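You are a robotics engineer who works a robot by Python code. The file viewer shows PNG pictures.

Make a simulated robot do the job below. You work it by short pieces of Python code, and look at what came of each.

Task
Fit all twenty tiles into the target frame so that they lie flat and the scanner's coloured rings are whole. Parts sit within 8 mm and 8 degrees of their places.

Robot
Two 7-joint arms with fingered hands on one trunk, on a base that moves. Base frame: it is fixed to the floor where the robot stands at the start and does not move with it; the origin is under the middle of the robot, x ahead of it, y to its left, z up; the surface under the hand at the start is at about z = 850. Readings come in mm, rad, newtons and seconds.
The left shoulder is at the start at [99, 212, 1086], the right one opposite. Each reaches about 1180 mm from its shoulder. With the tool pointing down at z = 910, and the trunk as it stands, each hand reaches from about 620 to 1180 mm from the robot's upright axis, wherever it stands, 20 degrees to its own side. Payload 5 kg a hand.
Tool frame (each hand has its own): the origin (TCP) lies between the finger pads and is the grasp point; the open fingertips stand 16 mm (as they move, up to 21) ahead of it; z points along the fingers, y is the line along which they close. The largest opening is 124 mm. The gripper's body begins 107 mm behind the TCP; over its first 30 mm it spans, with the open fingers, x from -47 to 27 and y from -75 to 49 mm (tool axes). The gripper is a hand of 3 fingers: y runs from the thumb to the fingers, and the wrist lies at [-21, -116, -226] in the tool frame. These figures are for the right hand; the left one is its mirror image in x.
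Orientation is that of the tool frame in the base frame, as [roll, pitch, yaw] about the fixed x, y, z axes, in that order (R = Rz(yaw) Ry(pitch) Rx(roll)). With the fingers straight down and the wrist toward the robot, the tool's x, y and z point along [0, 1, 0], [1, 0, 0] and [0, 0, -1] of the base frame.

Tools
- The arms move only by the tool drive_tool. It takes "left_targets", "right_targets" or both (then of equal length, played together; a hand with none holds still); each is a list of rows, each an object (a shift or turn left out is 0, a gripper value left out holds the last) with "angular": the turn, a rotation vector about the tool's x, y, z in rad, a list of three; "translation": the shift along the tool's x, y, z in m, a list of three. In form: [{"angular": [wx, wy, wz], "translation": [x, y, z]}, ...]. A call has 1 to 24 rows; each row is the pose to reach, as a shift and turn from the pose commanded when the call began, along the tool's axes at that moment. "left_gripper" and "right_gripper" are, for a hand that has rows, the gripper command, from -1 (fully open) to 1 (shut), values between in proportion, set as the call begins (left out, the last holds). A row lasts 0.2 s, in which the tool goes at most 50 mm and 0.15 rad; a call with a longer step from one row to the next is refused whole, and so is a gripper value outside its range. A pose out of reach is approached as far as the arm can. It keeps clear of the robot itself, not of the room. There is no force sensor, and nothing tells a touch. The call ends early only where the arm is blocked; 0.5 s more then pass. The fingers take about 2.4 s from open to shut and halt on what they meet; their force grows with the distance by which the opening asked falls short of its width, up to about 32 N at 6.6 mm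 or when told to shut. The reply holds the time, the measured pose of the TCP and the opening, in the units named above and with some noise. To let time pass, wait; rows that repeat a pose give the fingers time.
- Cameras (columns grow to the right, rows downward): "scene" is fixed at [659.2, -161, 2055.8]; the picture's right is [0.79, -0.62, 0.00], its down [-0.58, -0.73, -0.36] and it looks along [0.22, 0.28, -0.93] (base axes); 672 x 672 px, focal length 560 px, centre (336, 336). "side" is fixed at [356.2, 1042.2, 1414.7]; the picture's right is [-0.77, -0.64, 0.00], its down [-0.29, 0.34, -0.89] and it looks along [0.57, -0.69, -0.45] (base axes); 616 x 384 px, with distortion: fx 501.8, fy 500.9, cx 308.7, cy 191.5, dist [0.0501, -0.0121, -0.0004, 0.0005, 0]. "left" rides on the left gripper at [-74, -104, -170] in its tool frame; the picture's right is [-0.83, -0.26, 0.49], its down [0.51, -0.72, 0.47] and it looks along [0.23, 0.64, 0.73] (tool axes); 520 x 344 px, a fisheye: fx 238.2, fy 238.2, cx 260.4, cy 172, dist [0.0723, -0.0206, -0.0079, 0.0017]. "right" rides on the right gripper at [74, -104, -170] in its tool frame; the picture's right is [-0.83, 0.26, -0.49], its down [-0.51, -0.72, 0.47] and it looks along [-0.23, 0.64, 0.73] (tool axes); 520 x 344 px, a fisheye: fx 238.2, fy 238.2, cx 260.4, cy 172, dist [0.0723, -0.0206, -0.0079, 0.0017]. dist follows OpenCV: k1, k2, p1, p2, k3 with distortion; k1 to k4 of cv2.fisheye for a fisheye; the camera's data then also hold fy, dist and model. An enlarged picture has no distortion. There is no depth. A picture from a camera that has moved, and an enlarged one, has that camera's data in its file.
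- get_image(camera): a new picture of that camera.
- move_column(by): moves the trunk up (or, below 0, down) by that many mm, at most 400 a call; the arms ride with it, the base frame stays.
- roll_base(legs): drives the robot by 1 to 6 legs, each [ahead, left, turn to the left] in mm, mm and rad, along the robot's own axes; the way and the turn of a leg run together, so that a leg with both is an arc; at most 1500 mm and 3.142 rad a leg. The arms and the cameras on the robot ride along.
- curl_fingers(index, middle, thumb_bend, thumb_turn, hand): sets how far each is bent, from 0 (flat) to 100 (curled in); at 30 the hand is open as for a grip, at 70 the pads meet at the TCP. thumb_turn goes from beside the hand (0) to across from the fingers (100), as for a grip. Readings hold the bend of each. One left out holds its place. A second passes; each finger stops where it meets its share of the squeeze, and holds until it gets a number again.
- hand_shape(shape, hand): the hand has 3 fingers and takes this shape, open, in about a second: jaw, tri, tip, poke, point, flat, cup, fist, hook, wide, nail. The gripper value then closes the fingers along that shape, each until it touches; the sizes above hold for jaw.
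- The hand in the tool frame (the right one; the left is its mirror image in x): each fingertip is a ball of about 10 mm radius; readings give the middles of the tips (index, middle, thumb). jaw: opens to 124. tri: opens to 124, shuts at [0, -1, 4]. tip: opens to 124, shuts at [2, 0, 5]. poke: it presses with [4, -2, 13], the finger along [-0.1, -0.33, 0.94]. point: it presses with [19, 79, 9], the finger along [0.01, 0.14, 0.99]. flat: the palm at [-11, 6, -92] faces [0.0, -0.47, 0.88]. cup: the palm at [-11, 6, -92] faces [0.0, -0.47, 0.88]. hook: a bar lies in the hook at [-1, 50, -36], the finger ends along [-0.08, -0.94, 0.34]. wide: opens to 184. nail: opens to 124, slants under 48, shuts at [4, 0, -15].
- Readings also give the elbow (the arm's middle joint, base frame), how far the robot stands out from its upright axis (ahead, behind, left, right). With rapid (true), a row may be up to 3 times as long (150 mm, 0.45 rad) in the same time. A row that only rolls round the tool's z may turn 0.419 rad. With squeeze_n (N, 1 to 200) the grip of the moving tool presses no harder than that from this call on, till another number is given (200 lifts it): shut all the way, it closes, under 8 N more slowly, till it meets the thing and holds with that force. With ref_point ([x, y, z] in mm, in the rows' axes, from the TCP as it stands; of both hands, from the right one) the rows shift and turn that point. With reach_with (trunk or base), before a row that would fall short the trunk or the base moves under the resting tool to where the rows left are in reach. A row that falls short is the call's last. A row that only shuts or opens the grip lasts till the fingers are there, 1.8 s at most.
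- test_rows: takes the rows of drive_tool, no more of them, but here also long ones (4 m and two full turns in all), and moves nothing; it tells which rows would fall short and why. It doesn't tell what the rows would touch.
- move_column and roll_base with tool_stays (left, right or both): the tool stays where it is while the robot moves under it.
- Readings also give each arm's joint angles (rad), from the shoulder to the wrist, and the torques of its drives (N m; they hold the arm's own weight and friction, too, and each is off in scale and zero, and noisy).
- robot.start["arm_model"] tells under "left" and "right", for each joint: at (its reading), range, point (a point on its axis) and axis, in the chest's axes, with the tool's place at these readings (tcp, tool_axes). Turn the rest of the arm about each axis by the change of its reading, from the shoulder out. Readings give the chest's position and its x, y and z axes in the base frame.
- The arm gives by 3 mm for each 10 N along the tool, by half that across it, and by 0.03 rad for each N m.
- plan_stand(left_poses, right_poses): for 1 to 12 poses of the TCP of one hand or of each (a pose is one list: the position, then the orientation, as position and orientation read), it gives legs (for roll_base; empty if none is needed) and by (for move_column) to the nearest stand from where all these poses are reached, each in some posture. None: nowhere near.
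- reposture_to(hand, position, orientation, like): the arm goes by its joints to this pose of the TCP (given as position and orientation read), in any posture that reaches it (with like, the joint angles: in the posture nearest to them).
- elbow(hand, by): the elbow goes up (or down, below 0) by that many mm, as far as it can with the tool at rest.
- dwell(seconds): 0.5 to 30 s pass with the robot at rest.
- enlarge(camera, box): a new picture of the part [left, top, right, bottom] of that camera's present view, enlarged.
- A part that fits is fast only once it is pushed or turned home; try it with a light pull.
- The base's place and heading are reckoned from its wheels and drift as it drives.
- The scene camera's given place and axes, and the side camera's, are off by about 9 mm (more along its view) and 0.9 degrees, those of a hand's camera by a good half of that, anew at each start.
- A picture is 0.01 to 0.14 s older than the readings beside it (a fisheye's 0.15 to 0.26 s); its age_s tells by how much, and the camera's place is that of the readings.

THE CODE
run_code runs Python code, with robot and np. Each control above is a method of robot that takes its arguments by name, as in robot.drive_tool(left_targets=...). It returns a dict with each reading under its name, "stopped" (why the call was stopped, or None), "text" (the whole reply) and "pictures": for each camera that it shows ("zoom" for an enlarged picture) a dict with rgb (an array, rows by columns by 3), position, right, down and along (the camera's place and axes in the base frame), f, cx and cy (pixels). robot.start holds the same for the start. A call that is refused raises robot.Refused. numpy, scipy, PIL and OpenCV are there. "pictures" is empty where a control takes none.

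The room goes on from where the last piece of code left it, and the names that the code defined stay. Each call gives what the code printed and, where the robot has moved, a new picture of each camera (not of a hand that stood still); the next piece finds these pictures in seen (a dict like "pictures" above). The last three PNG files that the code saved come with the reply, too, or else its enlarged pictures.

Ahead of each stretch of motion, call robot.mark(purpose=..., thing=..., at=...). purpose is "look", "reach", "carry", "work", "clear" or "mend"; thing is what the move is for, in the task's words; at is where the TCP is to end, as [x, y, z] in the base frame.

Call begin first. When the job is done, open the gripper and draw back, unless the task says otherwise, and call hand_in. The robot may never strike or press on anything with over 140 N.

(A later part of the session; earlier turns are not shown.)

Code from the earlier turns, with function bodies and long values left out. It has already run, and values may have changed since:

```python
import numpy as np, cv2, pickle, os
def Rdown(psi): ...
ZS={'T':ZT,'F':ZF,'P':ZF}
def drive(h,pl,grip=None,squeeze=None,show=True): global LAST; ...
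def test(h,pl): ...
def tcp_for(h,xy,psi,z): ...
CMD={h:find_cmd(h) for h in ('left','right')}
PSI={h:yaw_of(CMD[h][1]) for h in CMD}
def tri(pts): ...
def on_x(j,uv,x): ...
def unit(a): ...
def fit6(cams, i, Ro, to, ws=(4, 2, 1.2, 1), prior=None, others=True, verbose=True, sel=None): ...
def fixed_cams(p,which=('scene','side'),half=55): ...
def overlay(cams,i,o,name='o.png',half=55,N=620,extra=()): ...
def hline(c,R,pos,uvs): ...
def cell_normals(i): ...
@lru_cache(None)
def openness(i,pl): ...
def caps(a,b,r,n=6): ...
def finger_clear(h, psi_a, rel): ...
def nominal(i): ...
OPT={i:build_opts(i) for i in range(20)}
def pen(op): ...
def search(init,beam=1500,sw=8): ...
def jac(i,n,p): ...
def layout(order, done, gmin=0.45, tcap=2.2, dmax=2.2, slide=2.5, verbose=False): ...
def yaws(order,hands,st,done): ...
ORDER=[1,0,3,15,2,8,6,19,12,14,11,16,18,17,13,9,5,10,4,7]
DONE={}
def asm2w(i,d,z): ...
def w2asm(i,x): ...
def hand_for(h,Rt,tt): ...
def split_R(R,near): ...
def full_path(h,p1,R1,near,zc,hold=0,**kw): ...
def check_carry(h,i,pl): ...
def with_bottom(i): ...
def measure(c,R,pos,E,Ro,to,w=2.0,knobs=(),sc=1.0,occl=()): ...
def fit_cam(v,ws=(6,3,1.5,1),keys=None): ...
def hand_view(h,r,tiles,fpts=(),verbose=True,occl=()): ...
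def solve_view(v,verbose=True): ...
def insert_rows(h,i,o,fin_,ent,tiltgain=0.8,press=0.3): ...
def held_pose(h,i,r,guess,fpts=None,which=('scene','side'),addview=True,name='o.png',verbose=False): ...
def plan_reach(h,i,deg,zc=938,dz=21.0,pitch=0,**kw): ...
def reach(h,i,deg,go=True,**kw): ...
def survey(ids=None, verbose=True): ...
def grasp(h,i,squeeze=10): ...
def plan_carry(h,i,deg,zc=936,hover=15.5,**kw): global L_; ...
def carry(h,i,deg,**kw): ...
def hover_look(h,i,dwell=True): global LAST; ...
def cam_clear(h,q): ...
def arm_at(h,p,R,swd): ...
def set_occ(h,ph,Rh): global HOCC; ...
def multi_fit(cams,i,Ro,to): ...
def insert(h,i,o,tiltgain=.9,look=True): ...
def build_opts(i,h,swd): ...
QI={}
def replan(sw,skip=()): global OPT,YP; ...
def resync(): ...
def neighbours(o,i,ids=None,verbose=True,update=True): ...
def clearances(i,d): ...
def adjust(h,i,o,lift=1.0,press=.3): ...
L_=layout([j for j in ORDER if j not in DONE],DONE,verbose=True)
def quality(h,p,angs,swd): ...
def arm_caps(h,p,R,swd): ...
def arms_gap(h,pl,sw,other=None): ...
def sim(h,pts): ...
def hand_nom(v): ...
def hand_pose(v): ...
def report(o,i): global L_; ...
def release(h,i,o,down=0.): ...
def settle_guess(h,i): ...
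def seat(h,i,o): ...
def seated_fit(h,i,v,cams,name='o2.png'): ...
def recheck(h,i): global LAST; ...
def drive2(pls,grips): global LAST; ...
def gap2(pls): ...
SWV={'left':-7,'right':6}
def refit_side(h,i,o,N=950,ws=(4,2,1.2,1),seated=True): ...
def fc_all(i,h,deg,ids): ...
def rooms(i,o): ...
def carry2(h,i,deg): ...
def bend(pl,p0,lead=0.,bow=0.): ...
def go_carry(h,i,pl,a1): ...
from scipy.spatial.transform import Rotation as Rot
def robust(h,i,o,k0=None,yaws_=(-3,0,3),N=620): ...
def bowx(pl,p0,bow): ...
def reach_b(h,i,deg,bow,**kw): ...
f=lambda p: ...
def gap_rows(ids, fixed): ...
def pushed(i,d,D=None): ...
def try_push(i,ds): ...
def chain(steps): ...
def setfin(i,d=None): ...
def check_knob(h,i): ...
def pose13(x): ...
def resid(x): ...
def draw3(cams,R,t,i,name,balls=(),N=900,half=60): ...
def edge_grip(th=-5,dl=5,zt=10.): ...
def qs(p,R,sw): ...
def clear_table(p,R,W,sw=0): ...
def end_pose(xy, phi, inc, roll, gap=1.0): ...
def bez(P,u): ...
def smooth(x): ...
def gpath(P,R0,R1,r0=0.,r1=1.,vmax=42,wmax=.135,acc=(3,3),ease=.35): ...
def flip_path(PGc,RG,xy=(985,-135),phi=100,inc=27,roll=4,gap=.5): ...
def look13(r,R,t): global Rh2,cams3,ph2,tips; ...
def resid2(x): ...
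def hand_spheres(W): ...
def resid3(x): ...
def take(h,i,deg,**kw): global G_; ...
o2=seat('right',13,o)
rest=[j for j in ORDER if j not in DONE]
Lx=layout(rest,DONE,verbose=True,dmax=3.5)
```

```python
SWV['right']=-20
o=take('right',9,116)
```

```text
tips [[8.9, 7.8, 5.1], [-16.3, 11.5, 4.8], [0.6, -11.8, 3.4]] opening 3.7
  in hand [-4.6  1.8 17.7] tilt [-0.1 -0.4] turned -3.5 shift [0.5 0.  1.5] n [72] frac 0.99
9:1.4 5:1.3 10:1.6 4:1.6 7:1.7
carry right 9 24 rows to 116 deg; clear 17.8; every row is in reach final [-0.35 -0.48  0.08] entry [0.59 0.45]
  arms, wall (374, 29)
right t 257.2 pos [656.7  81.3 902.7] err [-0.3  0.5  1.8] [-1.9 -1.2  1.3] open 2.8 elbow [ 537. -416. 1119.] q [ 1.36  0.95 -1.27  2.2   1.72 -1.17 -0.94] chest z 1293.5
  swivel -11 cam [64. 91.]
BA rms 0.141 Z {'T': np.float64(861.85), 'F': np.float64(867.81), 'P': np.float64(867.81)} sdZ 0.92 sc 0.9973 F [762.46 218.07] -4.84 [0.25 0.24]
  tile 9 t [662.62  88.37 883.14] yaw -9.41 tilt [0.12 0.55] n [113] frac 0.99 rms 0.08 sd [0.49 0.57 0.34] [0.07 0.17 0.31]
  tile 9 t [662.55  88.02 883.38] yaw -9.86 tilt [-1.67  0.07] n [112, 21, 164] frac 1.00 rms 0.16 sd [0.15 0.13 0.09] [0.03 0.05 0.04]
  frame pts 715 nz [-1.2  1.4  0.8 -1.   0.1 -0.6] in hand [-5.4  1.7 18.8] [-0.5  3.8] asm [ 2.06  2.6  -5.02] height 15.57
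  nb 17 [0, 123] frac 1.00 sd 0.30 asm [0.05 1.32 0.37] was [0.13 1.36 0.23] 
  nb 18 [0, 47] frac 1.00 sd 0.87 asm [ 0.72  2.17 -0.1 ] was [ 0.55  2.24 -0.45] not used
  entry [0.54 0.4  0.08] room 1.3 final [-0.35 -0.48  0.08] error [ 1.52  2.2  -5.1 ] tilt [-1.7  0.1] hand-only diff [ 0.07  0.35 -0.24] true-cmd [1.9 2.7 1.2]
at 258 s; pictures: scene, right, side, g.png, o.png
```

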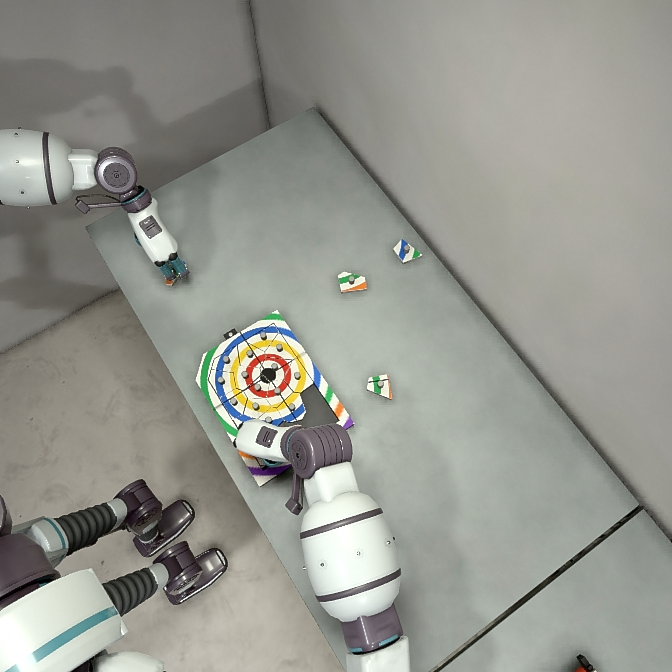

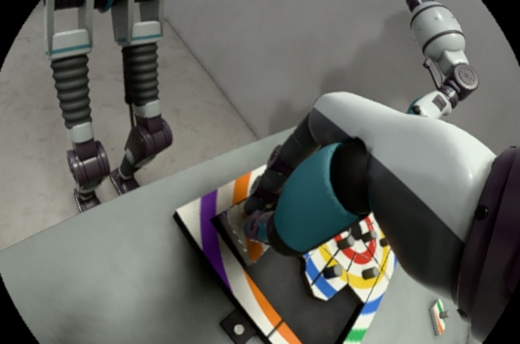

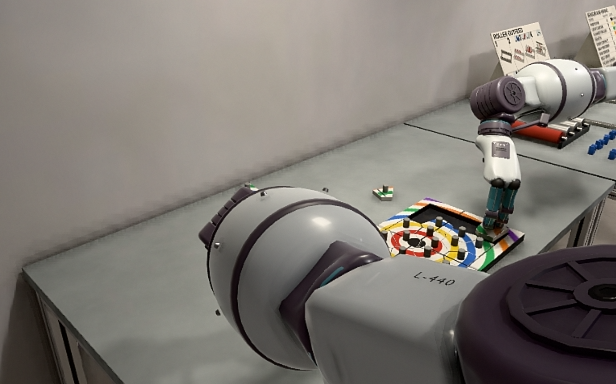

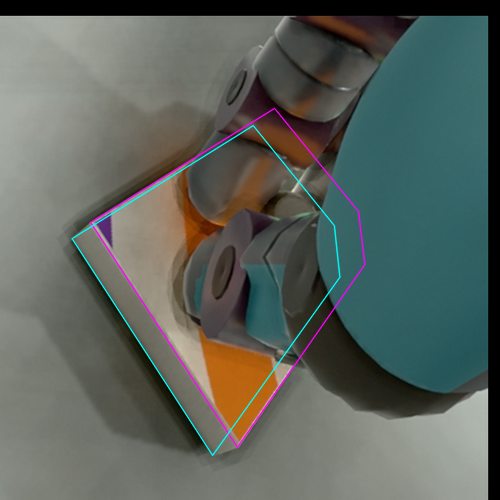

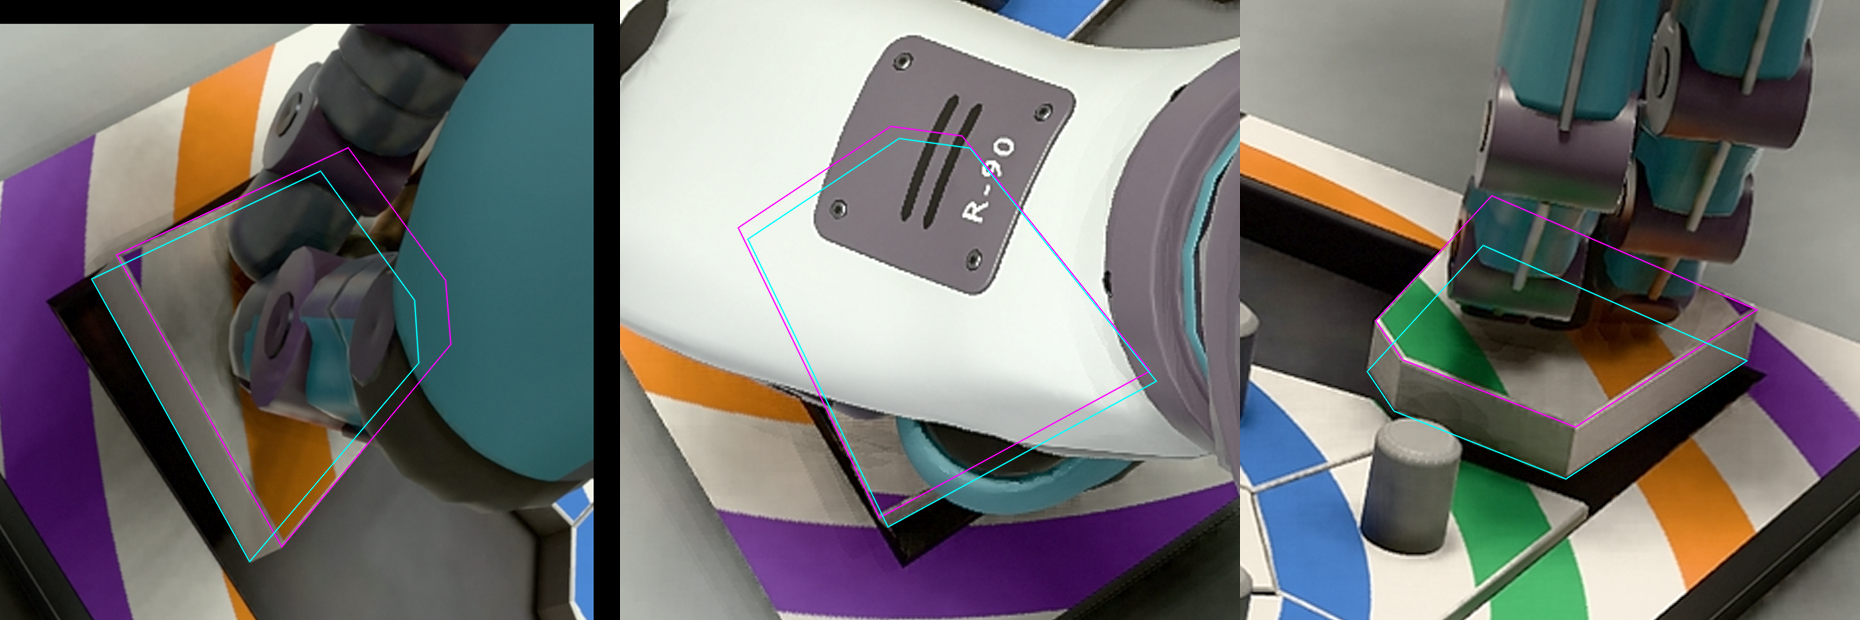

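```python
def trim(h,i,o,height=14.3,gain=.8):
    p0,R0=CMD[h]; Rt,tt=asm2w(i,L_[i][1],ZS['P']+height); Q=Rt@o['R'].T
    w=Rot.from_matrix(Q).as_rotvec()*[gain,gain,1]; pl=[]
    for u in (.6,1):
        Qu=Rot.from_rotvec(w*u).as_matrix(); pl.append((o['t']+(tt-o['t'])*u+Qu@(p0-o['t']),Qu@R0))
    drive(h,pl); o=hover_look(h,i); report(o,i); return o
o=trim('right',9,o)
```

```text
right t 258.4 pos [657.7  77.4 900.4] err [ 1.7 -0.5  0.9] [ 2.   1.1 -3.6] open 2.8 elbow [ 536. -415. 1119.] q [ 1.36  0.95 -1.26  2.18  1.77 -1.2  -1.05] chest z 1293.4
BA rms 0.141 Z {'T': np.float64(861.91), 'F': np.float64(867.87), 'P': np.float64(867.87)} sdZ 0.92 sc 0.9972 F [762.41 218.11] -4.85 [0.24 0.23]
  tile 9 t [661.03  85.84 881.29] yaw -4.62 tilt [1.38 0.5 ] n [108] frac 1.00 rms 0.06 sd [0.48 0.58 0.35] [0.07 0.18 0.31]
  tile 9 t [661.09  85.49 881.52] yaw -4.72 tilt [-0.05  0.22] n [108, 20, 156] frac 0.97 rms 0.15 sd [0.14 0.12 0.08] [0.03 0.05 0.04]
  frame pts 750 nz [-0.7  0.3  1.1  0.3 -0.8 -0.6] in hand [-5.6  1.5 18.9] [-0.5  3.6] asm [ 0.88 -0.1   0.13] height 13.65
  nb 17 [17, 144] frac 0.99 sd 0.24 asm [0.11 1.36 0.18] was [0.05 1.32 0.37] 
  nb 18 [0, 64] frac 1.00 sd 0.62 asm [ 0.65  2.15 -0.22] was [ 0.55  2.24 -0.45] 
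  entry [0.59 0.45 0.08] room 1.4 final [-0.35 -0.48  0.08] error [ 0.29 -0.55  0.05] tilt [-0.1  0.2] hand-only diff [-0.06  0.35 -0.23] true-cmd [1.6 2.3 0.8]
at 259 s; pictures: scene, right, side, o.png
```

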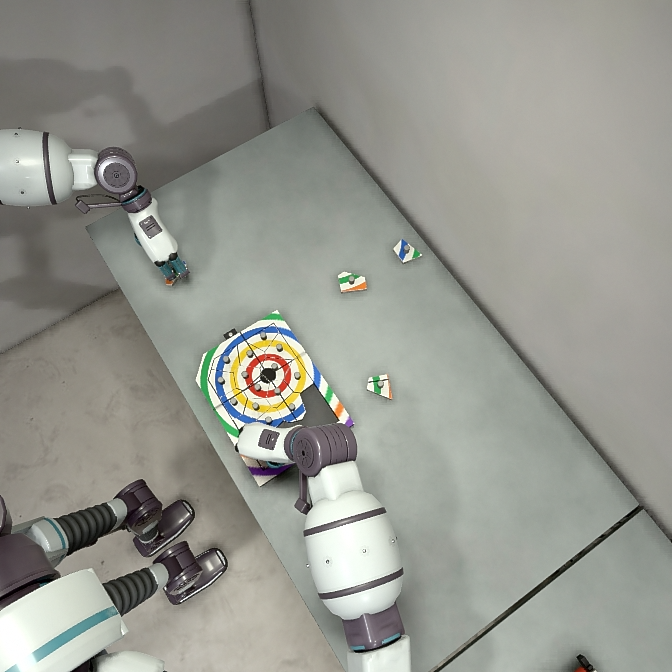

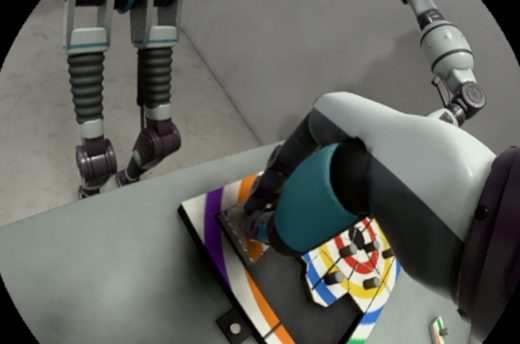

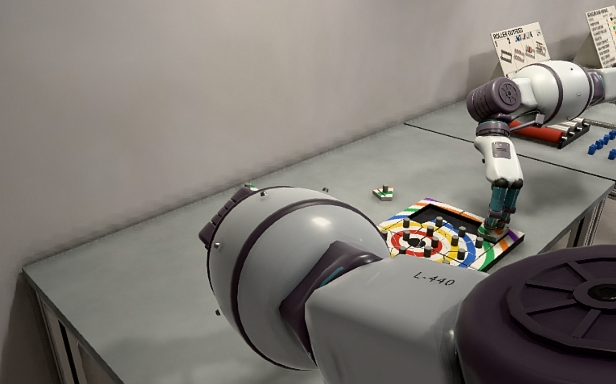

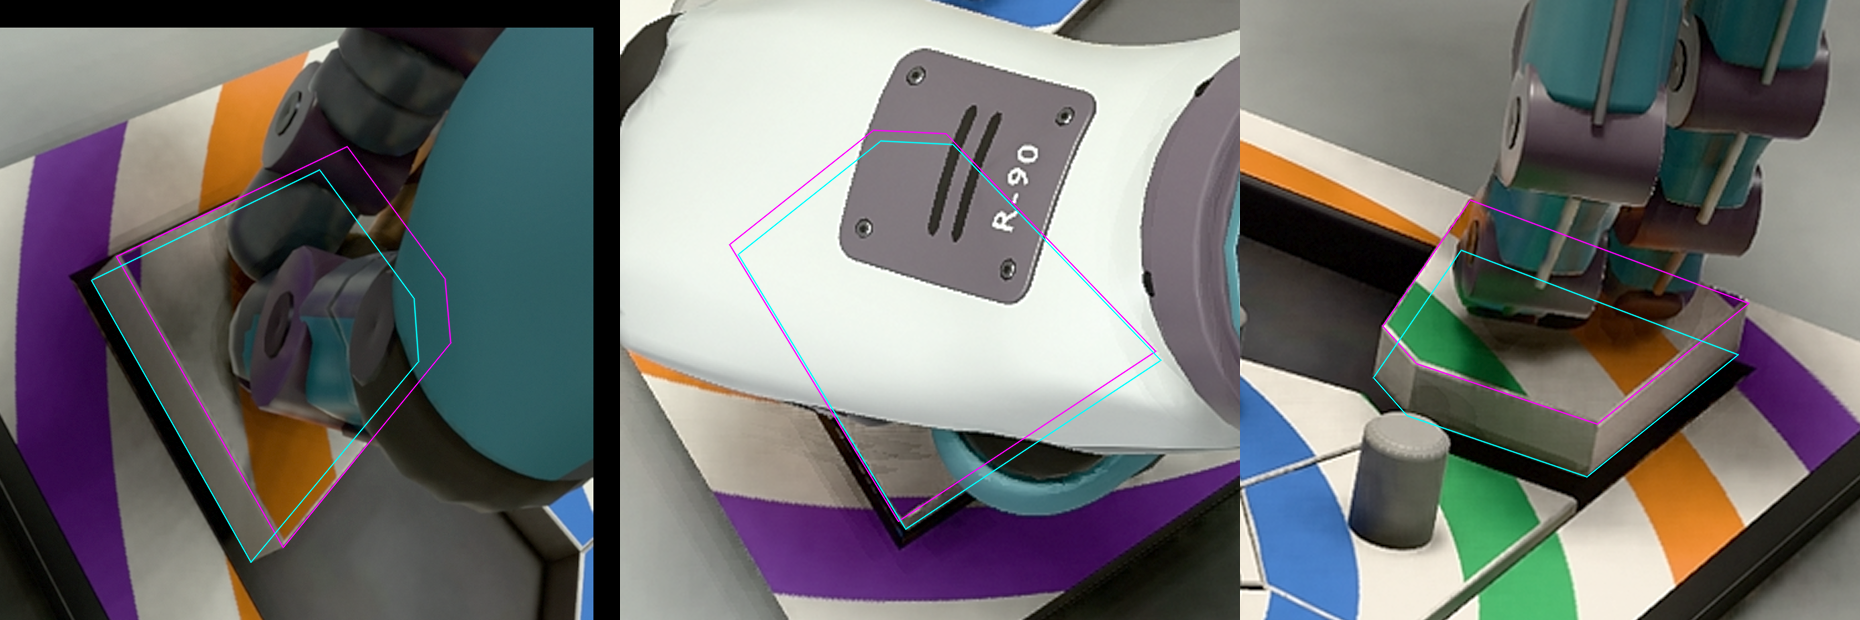

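```python
L_[9]=(np.array([-1.2,-.45,0]),L_[9][1],L_[9][2])
print([round(p[2]-CMD['right'][0][2],1) for p,R in insert_rows('right',9,o,L_[9][0],L_[9][1])])
o2=seat('right',9,o)
```

```text
[np.float64(-0.3), np.float64(-0.0), np.float64(-2.7), np.float64(-6.7), np.float64(-10.7), np.float64(-13.1), np.float64(-14.8)]
right t 260.6 pos [655.4  78.8 886.2] err [1.6 1.1 1.5] [-0.   2.6 -2.4] open 3.3 elbow [ 533. -417. 1108.] q [ 1.34  0.95 -1.27  2.17  1.75 -1.19 -1.06] chest z 1293.5
  seated 9 asm [-0.5  -0.16  0.19] height 0.15 (by grip 0.21) tilt [0.2 0.2] n [66, 19] frac 1.00 rms 0.08 slip [ 0.2  0.3 -0.1]
  nb 17 [10, 165] frac 0.98 sd 0.24 asm [0.12 1.37 0.17] was [0.11 1.36 0.18] 
  nb 18 [0, 71] frac 1.00 sd 0.53 asm [ 0.64  2.15 -0.26] was [ 0.65  2.15 -0.22] 
  off target [0.7  0.29 0.19] gaps {18: [3.1, 3.3], 17: [2.6, 2.6], 'w': [0.7, 0.9, 0.2, 0.3]}
at 261 s; pictures: scene, right, side, o2.png
```

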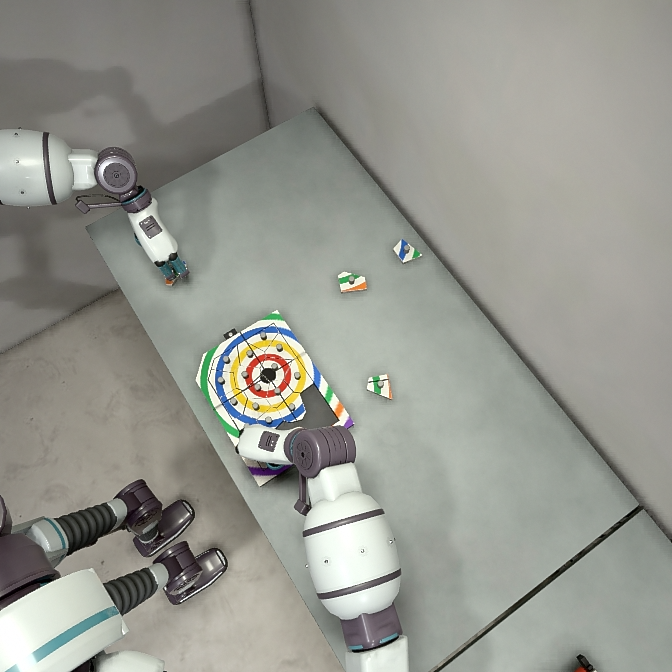

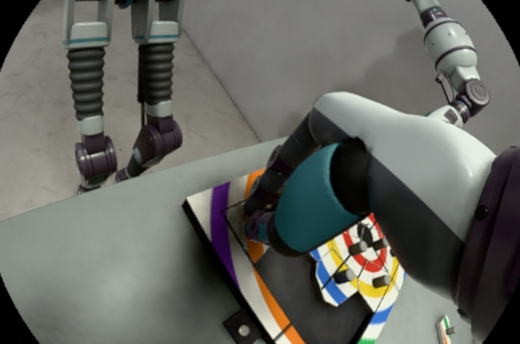

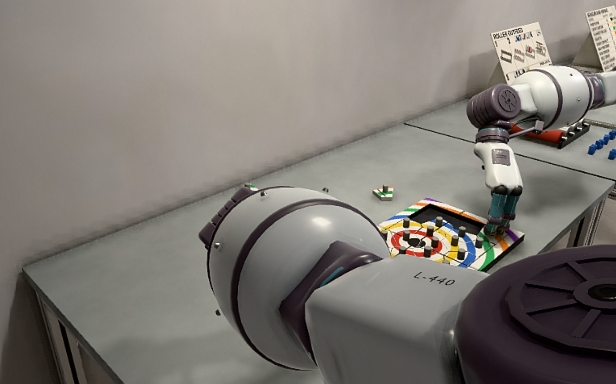

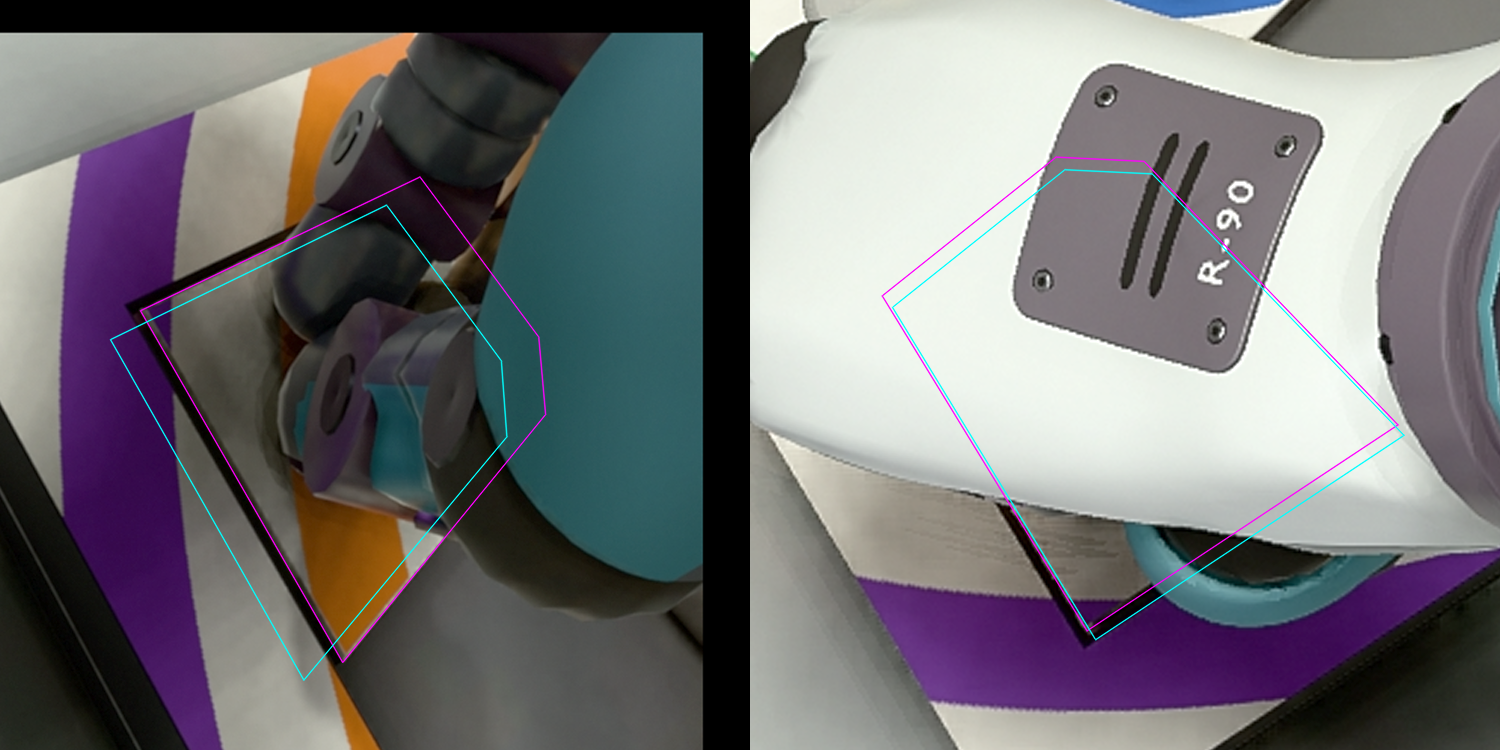

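```python
h='right'; p0,R0=CMD[h]; pk=np.array([800,-300,985.]); Rk=Rdown(np.radians(70))
plP=gpath([p0,p0+[0,0,75],p0+[40,-110,90],pk],R0,Rk,r0=.15,r1=1,vmax=44,wmax=.12,acc=(2.2,2.5)); print(len(plP),test(h,plP),[p.round().tolist() for p,R in plP[:4]])
assert test(h,plP).startswith('every')
release('right',9,o2)
robot.mark(purpose='clear',thing='tile',at=pk.tolist())
drive(h,plP); PSI[h]=np.radians(70)
survey(); k=check_knob('left',5)
```

```text
13 every row is in reach [[654.0, 77.0, 897.0], [659.0, 63.0, 924.0], [671.0, 31.0, 946.0], [685.0, -5.0, 958.0]]
right t 265.7 pos [ 799.8 -299.9  985.4] err [-0.2  0.1  0.4] [ 4.7 -0.6  1.5] open 20.7 elbow [ 351. -520. 1254.] q [ 1.36  1.48 -1.07  1.81  2.05 -1.11 -1.07] chest z 1290.4
  placed 1 278 0.08 moved [-0.01 -0.01 -0.  ] asm [-0.42  0.86  0.12]
  placed 0 244 0.07 moved [-0.01 -0.   -0.  ] asm [0.81 0.21 0.3 ]
  placed 3 283 0.12 moved [-0.01  0.    0.01] asm [0.73 0.83 0.08]
  placed 15 264 0.08 moved [-0.    0.01 -0.  ] asm [0.82 0.16 0.09]
  placed 2 275 0.10 moved [0. 0. 0.] asm [-0.    0.79  0.07]
  placed 8 224 0.08 moved [ 0.    0.   -0.02] asm [0.48 1.9  0.29]
  placed 6 241 0.09 moved [-0. -0.  0.] asm [ 0.29  0.45 -0.28]
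  placed 19 288 0.08 moved [ 0. -0. -0.] asm [0.94 1.12 0.01]
  placed 12 260 0.11 moved [ 0.   -0.    0.02] asm [-0.49  1.38 -0.49]
  placed 14 176 0.16 moved [ 0. -0.  0.] asm [-0.35  0.63  0.12]
  placed 11 240 0.12 moved [ 0.   -0.    0.01] asm [-0.2   1.74 -0.22]
  placed 16 210 0.20 moved [-0.    0.01 -0.01] asm [ 0.34  0.99 -0.38]
  placed 18 215 0.08 moved [-0.08  0.09 -0.21] asm [ 0.55  2.23 -0.46]
  placed 17 224 0.10 moved [ 0.01 -0.01  0.05] asm [0.13 1.36 0.22]
  placed 13 270 0.13 moved [ 0.01 -0.    0.02] asm [-0.63  1.57  0.17]
  placed 9 289 0.08 moved [-0.05 -0.03 -0.02] asm [-0.55 -0.2   0.16]
  knob in tool [ 3.2  1.6 21.2] model [ 2.6  3.2 20.7] n [98] frac 0.92 swivel 10 cam [60. 93.]
at 266 s; pictures: scene, right, side, k.png
```

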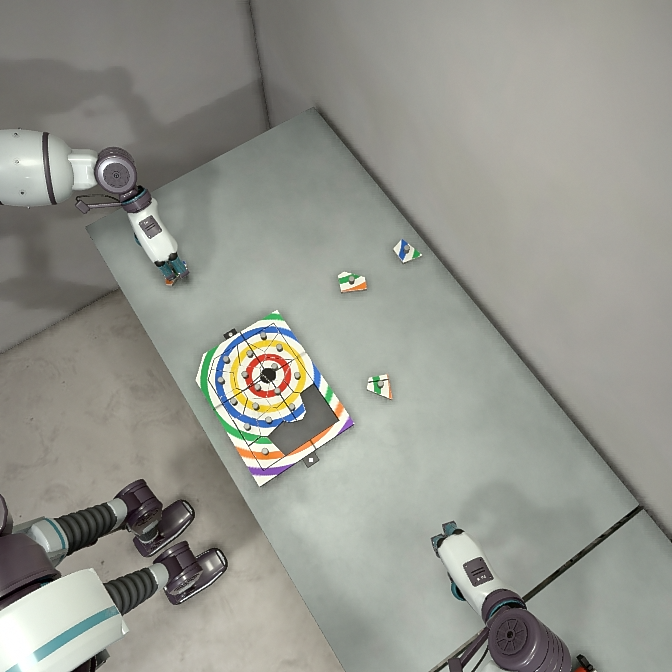

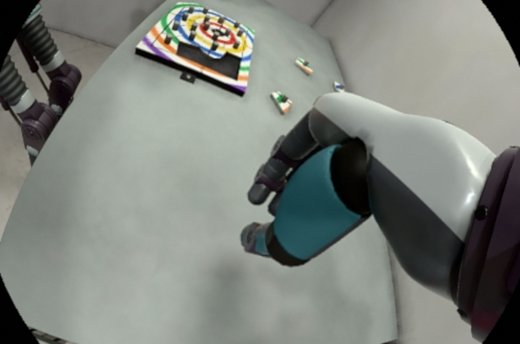

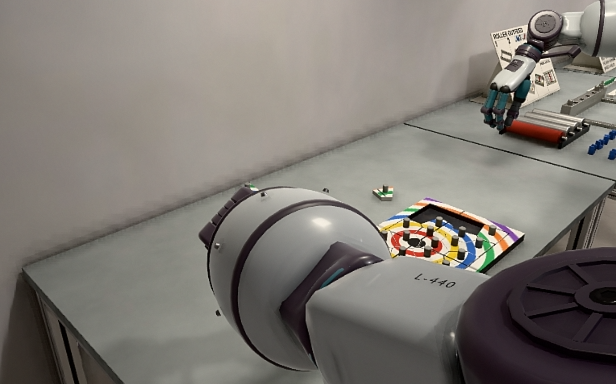

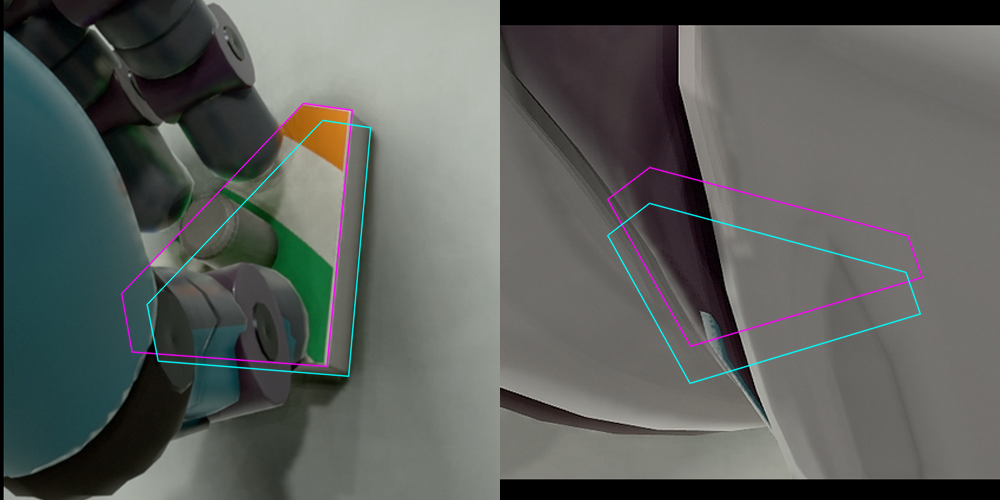

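```python
SWV['right']=10; SWV['left']=0
p0,R0=CMD['left']
robot.mark(purpose='reach',thing='tile',at=(p0-[0,0,1.6]).round().tolist())
drive('left',[(p0-[0,0,1.6],R0)])
o=take('left',5,-59)
```

```text
left t 266.1 pos [734.3 572.6 881.2] err [-1.   0.4 -0.1] [-0.6 -2.  -4. ] open 18.8 elbow [ 368.  848. 1246.] q [ 1.46  1.45 -1.4   1.9   2.07 -1.05 -1.38] chest z 1290.3
  tips [[-8.8, 10.1, 5.5], [16.3, 11.3, 5.8], [-0.9, -11.8, 3.4]] opening 4.5
  in hand [ 3.7  2.7 19.9] tilt [-1.2  0.1] turned -0.9 shift [-0.  -0.4 -1.9] n [120] frac 1.00
5:1.4 10:1.6 4:1.6 7:1.7
carry left 5 18 rows to -59 deg; clear 5.9; every row is in reach final [-1.2   0.46  0.16] entry [-0.28  0.46]
  arms, wall (300, 503)
left t 272.2 pos [700.5  90.3 904.3] err [0.2 0.5 0.2] [-2.4  0.6 -3.1] open 5.0 elbow [ 623.  650. 1088.] q [ 1.44  0.68 -1.44  2.31  0.76 -1.1   0.61] chest z 1291.3
  swivel -16 cam [-54.  97.]
BA rms 0.141 Z {'T': np.float64(861.88), 'F': np.float64(867.84), 'P': np.float64(867.84)} sdZ 0.91 sc 0.9974 F [762.39 218.03] -4.83 [0.24 0.23]
  tile 5 t [706.44  90.26 885.61] yaw -11.88 tilt [-0.31 -0.41] n [118] frac 1.00 rms 0.03 sd [0.95 0.4  0.49] [0.6  0.4  1.18]
  tile 5 t [706.06  90.38 886.35] yaw -11.49 tilt [ 0.58 -0.62] n [130, 45, 0] frac 1.00 rms 0.11 sd [0.38 0.33 0.2 ] [0.09 0.06 0.2 ]
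  frame pts 510 nz [-1.7  0.9 -1.1  0.2  1.5  0.1] in hand [ 3.5  1.5 18.3] [-1.3  2.8] asm [ 0.53  1.66 -6.66] height 18.51
  nb 9 [262, 253] frac 1.00 sd 0.10 asm [-0.5  -0.12  0.15] was [-0.55 -0.2   0.16] 
  nb 13 [79, 160] frac 0.95 sd 0.17 asm [-0.65  1.66  0.04] was [-0.63  1.57  0.17] 
  nb 17 [188, 6] frac 0.92 sd 0.21 asm [0.33 1.56 0.29] was [0.13 1.36 0.22] 
  entry [-0.22  0.45  0.15] room 1.3 final [-1.13  0.45  0.15] error [ 0.75  1.21 -6.81] tilt [ 0.6 -0.6] hand-only diff [ 0.38 -0.13 -0.74] true-cmd [1.7 0.9 0.5]
at 273 s; pictures: scene, left, side, g.png, o.png
```

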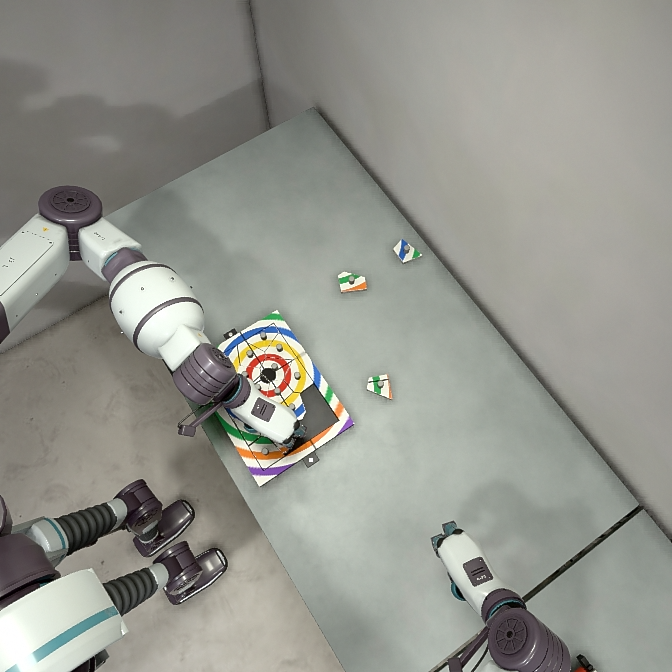

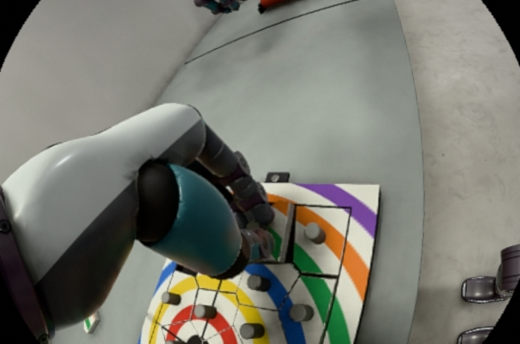

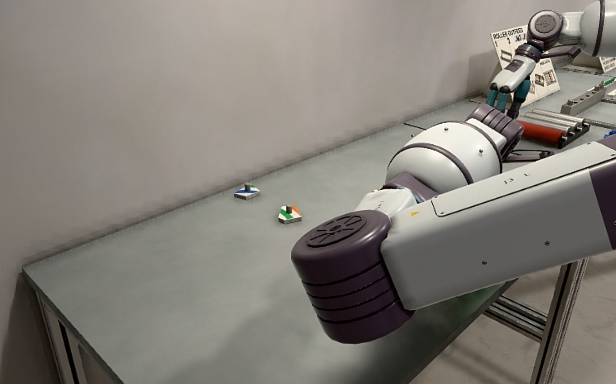

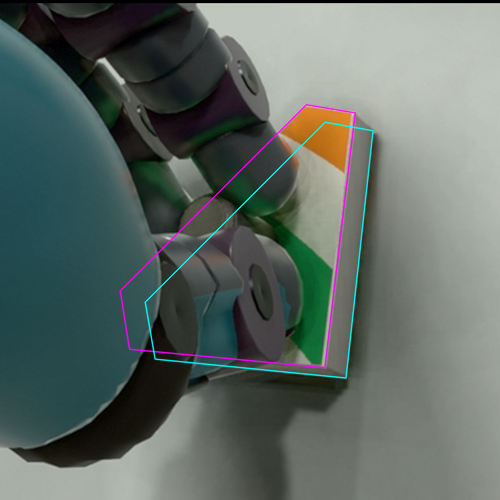

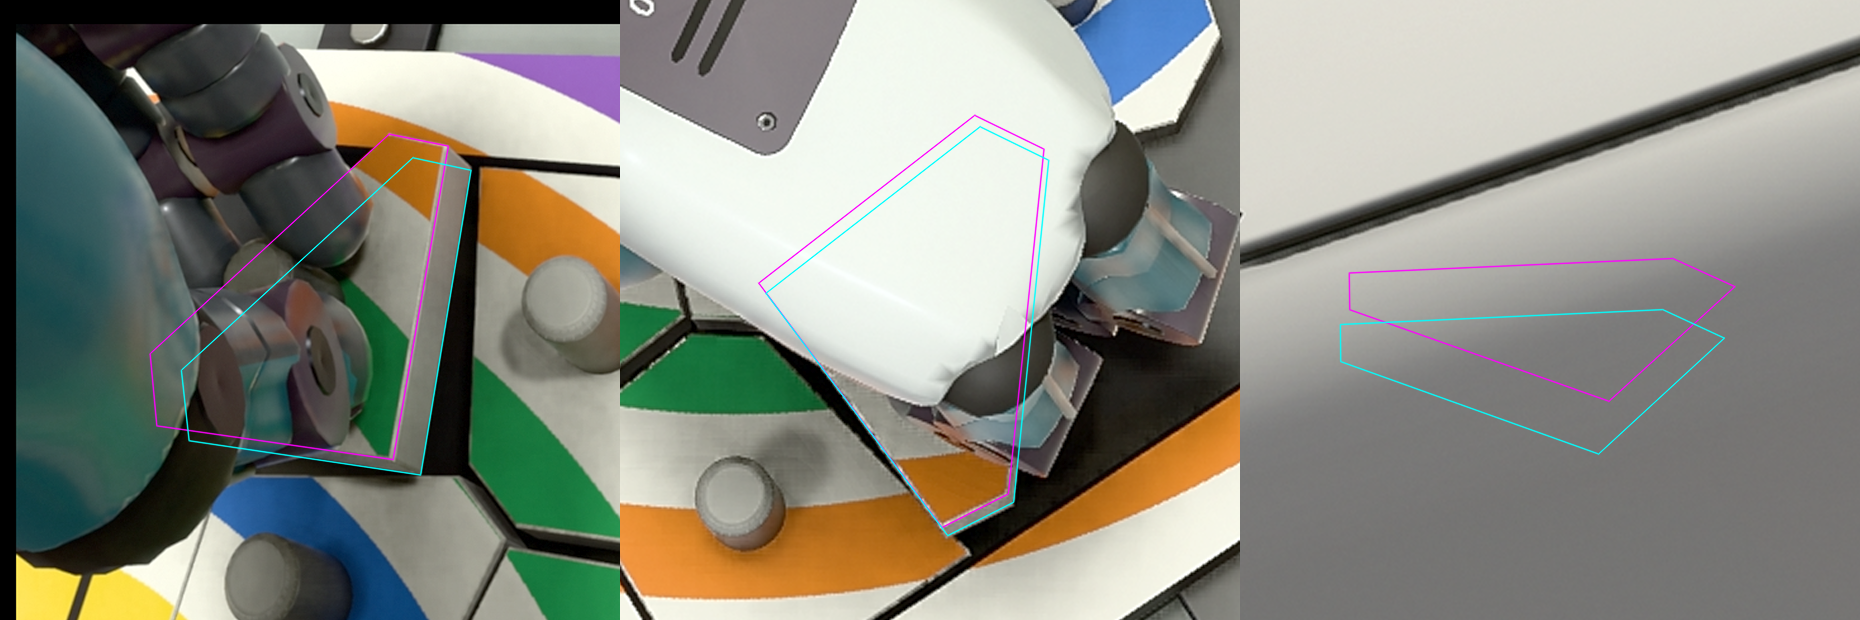

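```python
o=trim('left',5,o,height=14.8)
```

```text
left t 273.6 pos [700.3  89.  901.6] err [0.6 0.8 1.1] [ 0.4 -0.8  0.1] open 5.0 elbow [ 621.  642. 1073.] q [ 1.4   0.66 -1.42  2.33  0.66 -1.18  0.74] chest z 1291.3
BA rms 0.140 Z {'T': np.float64(861.92), 'F': np.float64(867.87), 'P': np.float64(867.87)} sdZ 0.91 sc 0.9973 F [762.44 217.99] -4.82 [0.23 0.23]
  tile 5 t [705.45  88.96 882.63] yaw -4.73 tilt [-0.5  -0.14] n [119] frac 1.00 rms 0.03 sd [0.96 0.36 0.48] [0.62 0.32 1.15]
  tile 5 t [705.64  88.78 882.26] yaw -4.94 tilt [-0.78 -0.21] n [119, 53, 0] frac 0.96 rms 0.09 sd [0.35 0.33 0.17] [0.08 0.05 0.17]
  frame pts 366 nz [-0.9  0.9 -0.6 -1.3  0.7 -0.7] in hand [ 3.7  1.7 19.2] [-0.6  2. ] asm [ 0.15  0.06 -0.12] height 14.39
  nb 9 [265, 249] frac 0.99 sd 0.10 asm [-0.49 -0.14  0.14] was [-0.5  -0.12  0.15] 
  nb 13 [35, 156] frac 0.99 sd 0.19 asm [-0.68  1.67 -0.08] was [-0.65  1.66  0.04] 
  nb 17 [172, 0] frac 0.94 sd 0.23 asm [0.27 1.61 0.04] was [0.33 1.56 0.29] 
  entry [-0.23  0.43  0.14] room 1.3 final [-1.13  0.43  0.14] error [ 0.38 -0.37 -0.26] tilt [-0.8 -0.2] hand-only diff [-0.19  0.18  0.36] true-cmd [1.7 0.7 0.9]
at 274 s; pictures: scene, left, side, o.png
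```

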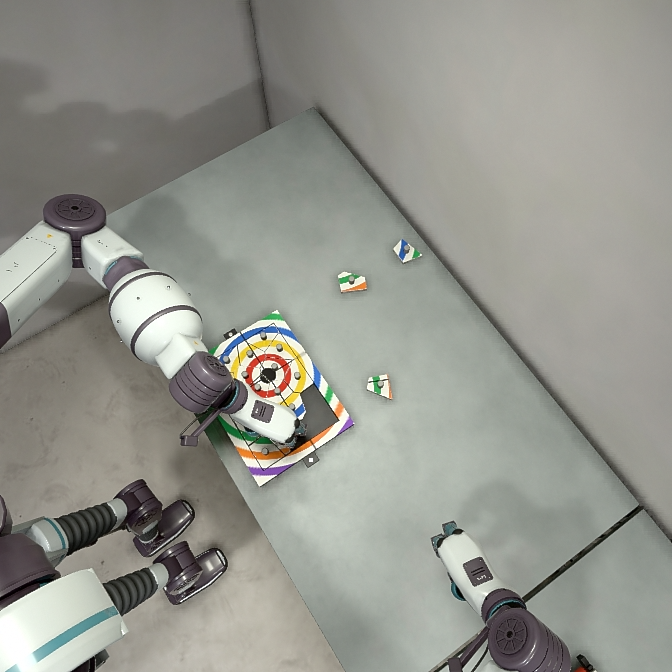

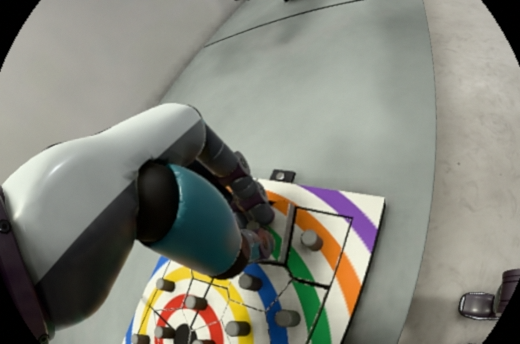

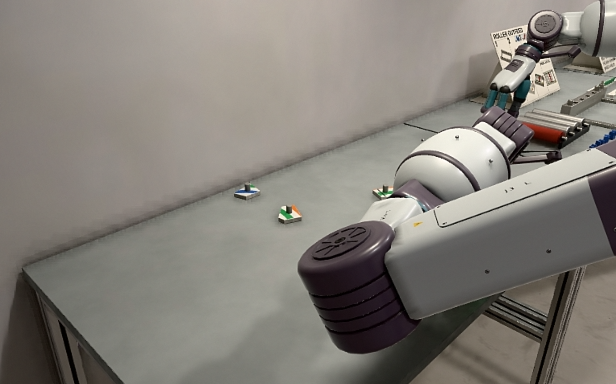

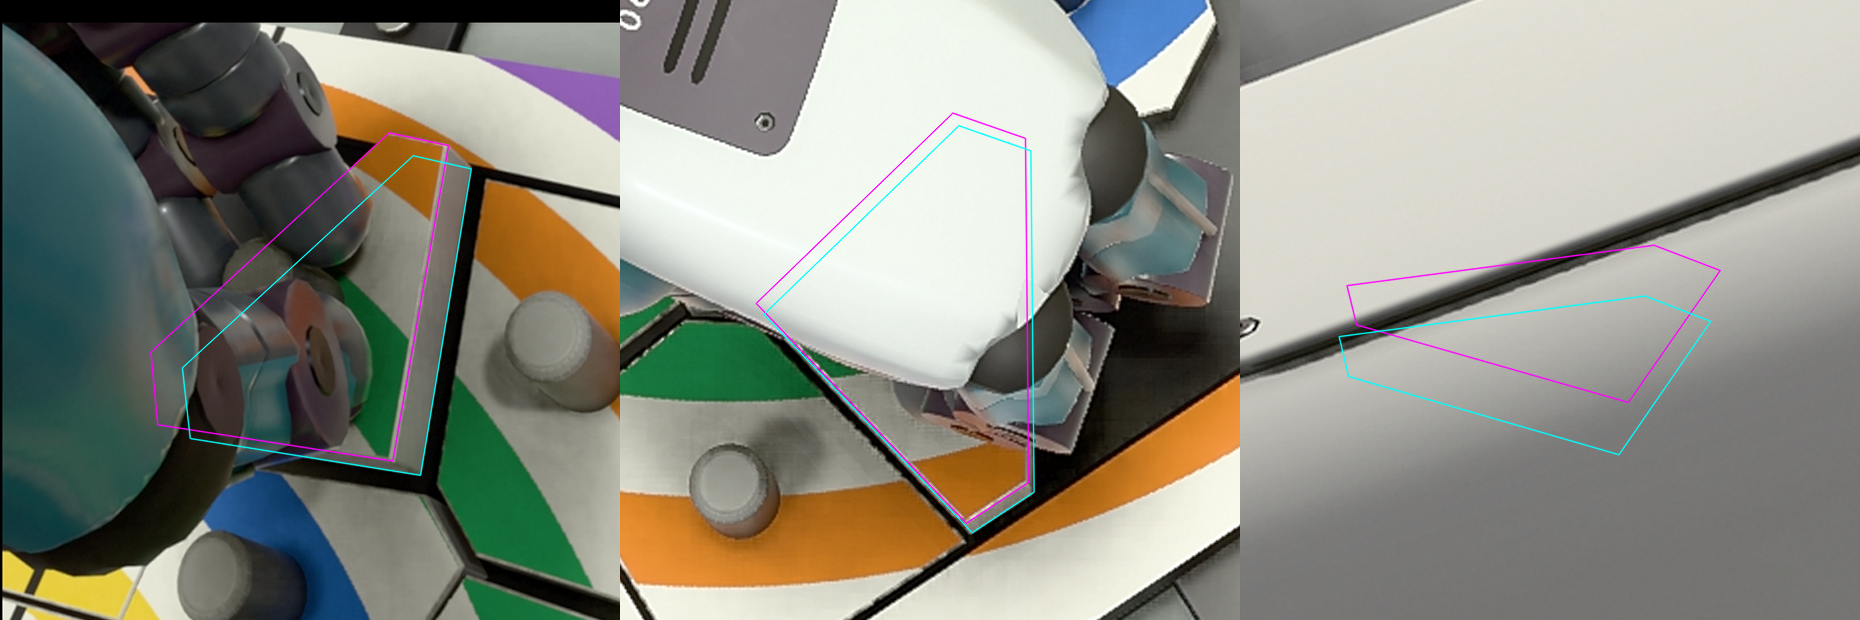

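```python
for d in ((-1.1,.45,0),(-1.5,1,0),(-1.8,1.2,0),(-1.8,1.8,0),(-2.1,1.8,0)): print(clearances(5,np.array(d,float))); chain([(5,d)])
```

```text
{13: [2.0, 2.0], 9: [0.5, 0.4], 17: [1.8, 1.8], 'w': [1.4, 1.4]}
5 [-1.1  0.4  0. ] True {}
10:1.6 4:1.6 7:1.7
     10 [-1.3  0.7 -0. ] [-0.1  0.7 -0. ] 1.64
     4 [-0.2  1.5  0. ] [-0.4 -0.2  0. ] 1.6
     7 [-0.5  0.9  0. ] [-0.5  0.9  0. ] 1.73
{13: [2.0, 2.0], 9: [0.3, 0.1], 17: [1.2, 1.2], 'w': [1.9, 1.9]}
5 [-1.5  1.   0. ] True {}
10:1.7 4:1.6 7:1.7
     10 [-1.3  0.8 -0. ] [-0.7  0.8 -0. ] 1.74
     4 [-0.2  1.5  0. ] [-0.4 -0.2  0. ] 1.6
     7 [-0.5  0.9  0. ] [-0.5  0.9  0. ] 1.73
{13: [2.1, 2.2], 9: [-0.0, -0.1], 17: [1.0, 0.9], 'w': [2.1, 2.1]}
5 [-1.8  1.2  0. ] True {}
10:1.8 4:1.6 7:1.7
     10 [-1.3  0.9 -0. ] [-1.   0.9 -0. ] 1.79
     4 [-0.2  1.5  0. ] [-0.4 -0.2  0. ] 1.6
     7 [-0.5  0.9  0. ] [-0.5  0.9  0. ] 1.73
{13: [1.8, 1.8], 9: [0.1, -0.0], 17: [0.4, 0.3], 'w': [2.7, 2.7]}
5 [-1.8  1.8  0. ] True {}
10:1.8 4:1.6 7:1.7
     10 [-1.3  0.9 -0. ] [-1.3  0.9 -0. ] 1.84
     4 [-0.2  1.5  0. ] [-0.4 -0.2  0. ] 1.6
     7 [-0.5  0.9  0. ] [-0.5  0.9  0. ] 1.73
{13: [2.0, 2.0], 9: [-0.2, -0.3], 17: [0.3, 0.3], 'w': [2.7, 2.7]}
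5 [-2.1  1.8  0. ] True {9: [-0.2, -0.0]}
10:1.9 4:1.6 7:1.7
     10 [-1.5  1.  -0. ] [-1.5  1.  -0. ] 1.88
     4 [-0.2  1.5  0. ] [-0.4 -0.2  0. ] 1.6
     7 [-0.5  0.8  0. ] [-0.5  0.8  0. ] 1.74
at 274 s; pictures: none, as the robot has not moved
```

```python
L_[5]=(np.array([-1.9,1.3,0.]),L_[5][1],L_[5][2])
o2=seat('left',5,o)
```

```text
left t 275.8 pos [697.5  89.5 887.1] err [-0.3  0.2  2.1] [ 0.8 -4.4 -1.2] open 5.5 elbow [ 616.  640. 1067.] q [ 1.38  0.66 -1.43  2.32  0.64 -1.18  0.74] chest z 1291.4
  seated 5 asm [-1.63  1.7   0.1 ] height -0.12 (by grip 0.26) tilt [-0.1  0. ] n [75, 55] frac 1.00 rms 0.10 slip [ 0.5 -0.1 -0.4]
  nb 9 [278, 270] frac 0.89 sd 0.10 asm [-0.61 -0.13  0.21] was [-0.49 -0.14  0.14] 
  nb 13 [12, 174] frac 0.99 sd 0.21 asm [-0.68  1.61  0.03] was [-0.68  1.67 -0.08] 
  nb 17 [145, 0] frac 0.89 sd 0.26 asm [0.21 1.84 0.01] was [0.27 1.61 0.04] 
  off target [0.27 0.4  0.1 ] gaps {13: [1.7, 1.7], 9: [0.4, 0.3], 17: [0.7, 0.8], 'w': [2.6, 2.6]}
at 276 s; pictures: scene, left, side, o2.png
```

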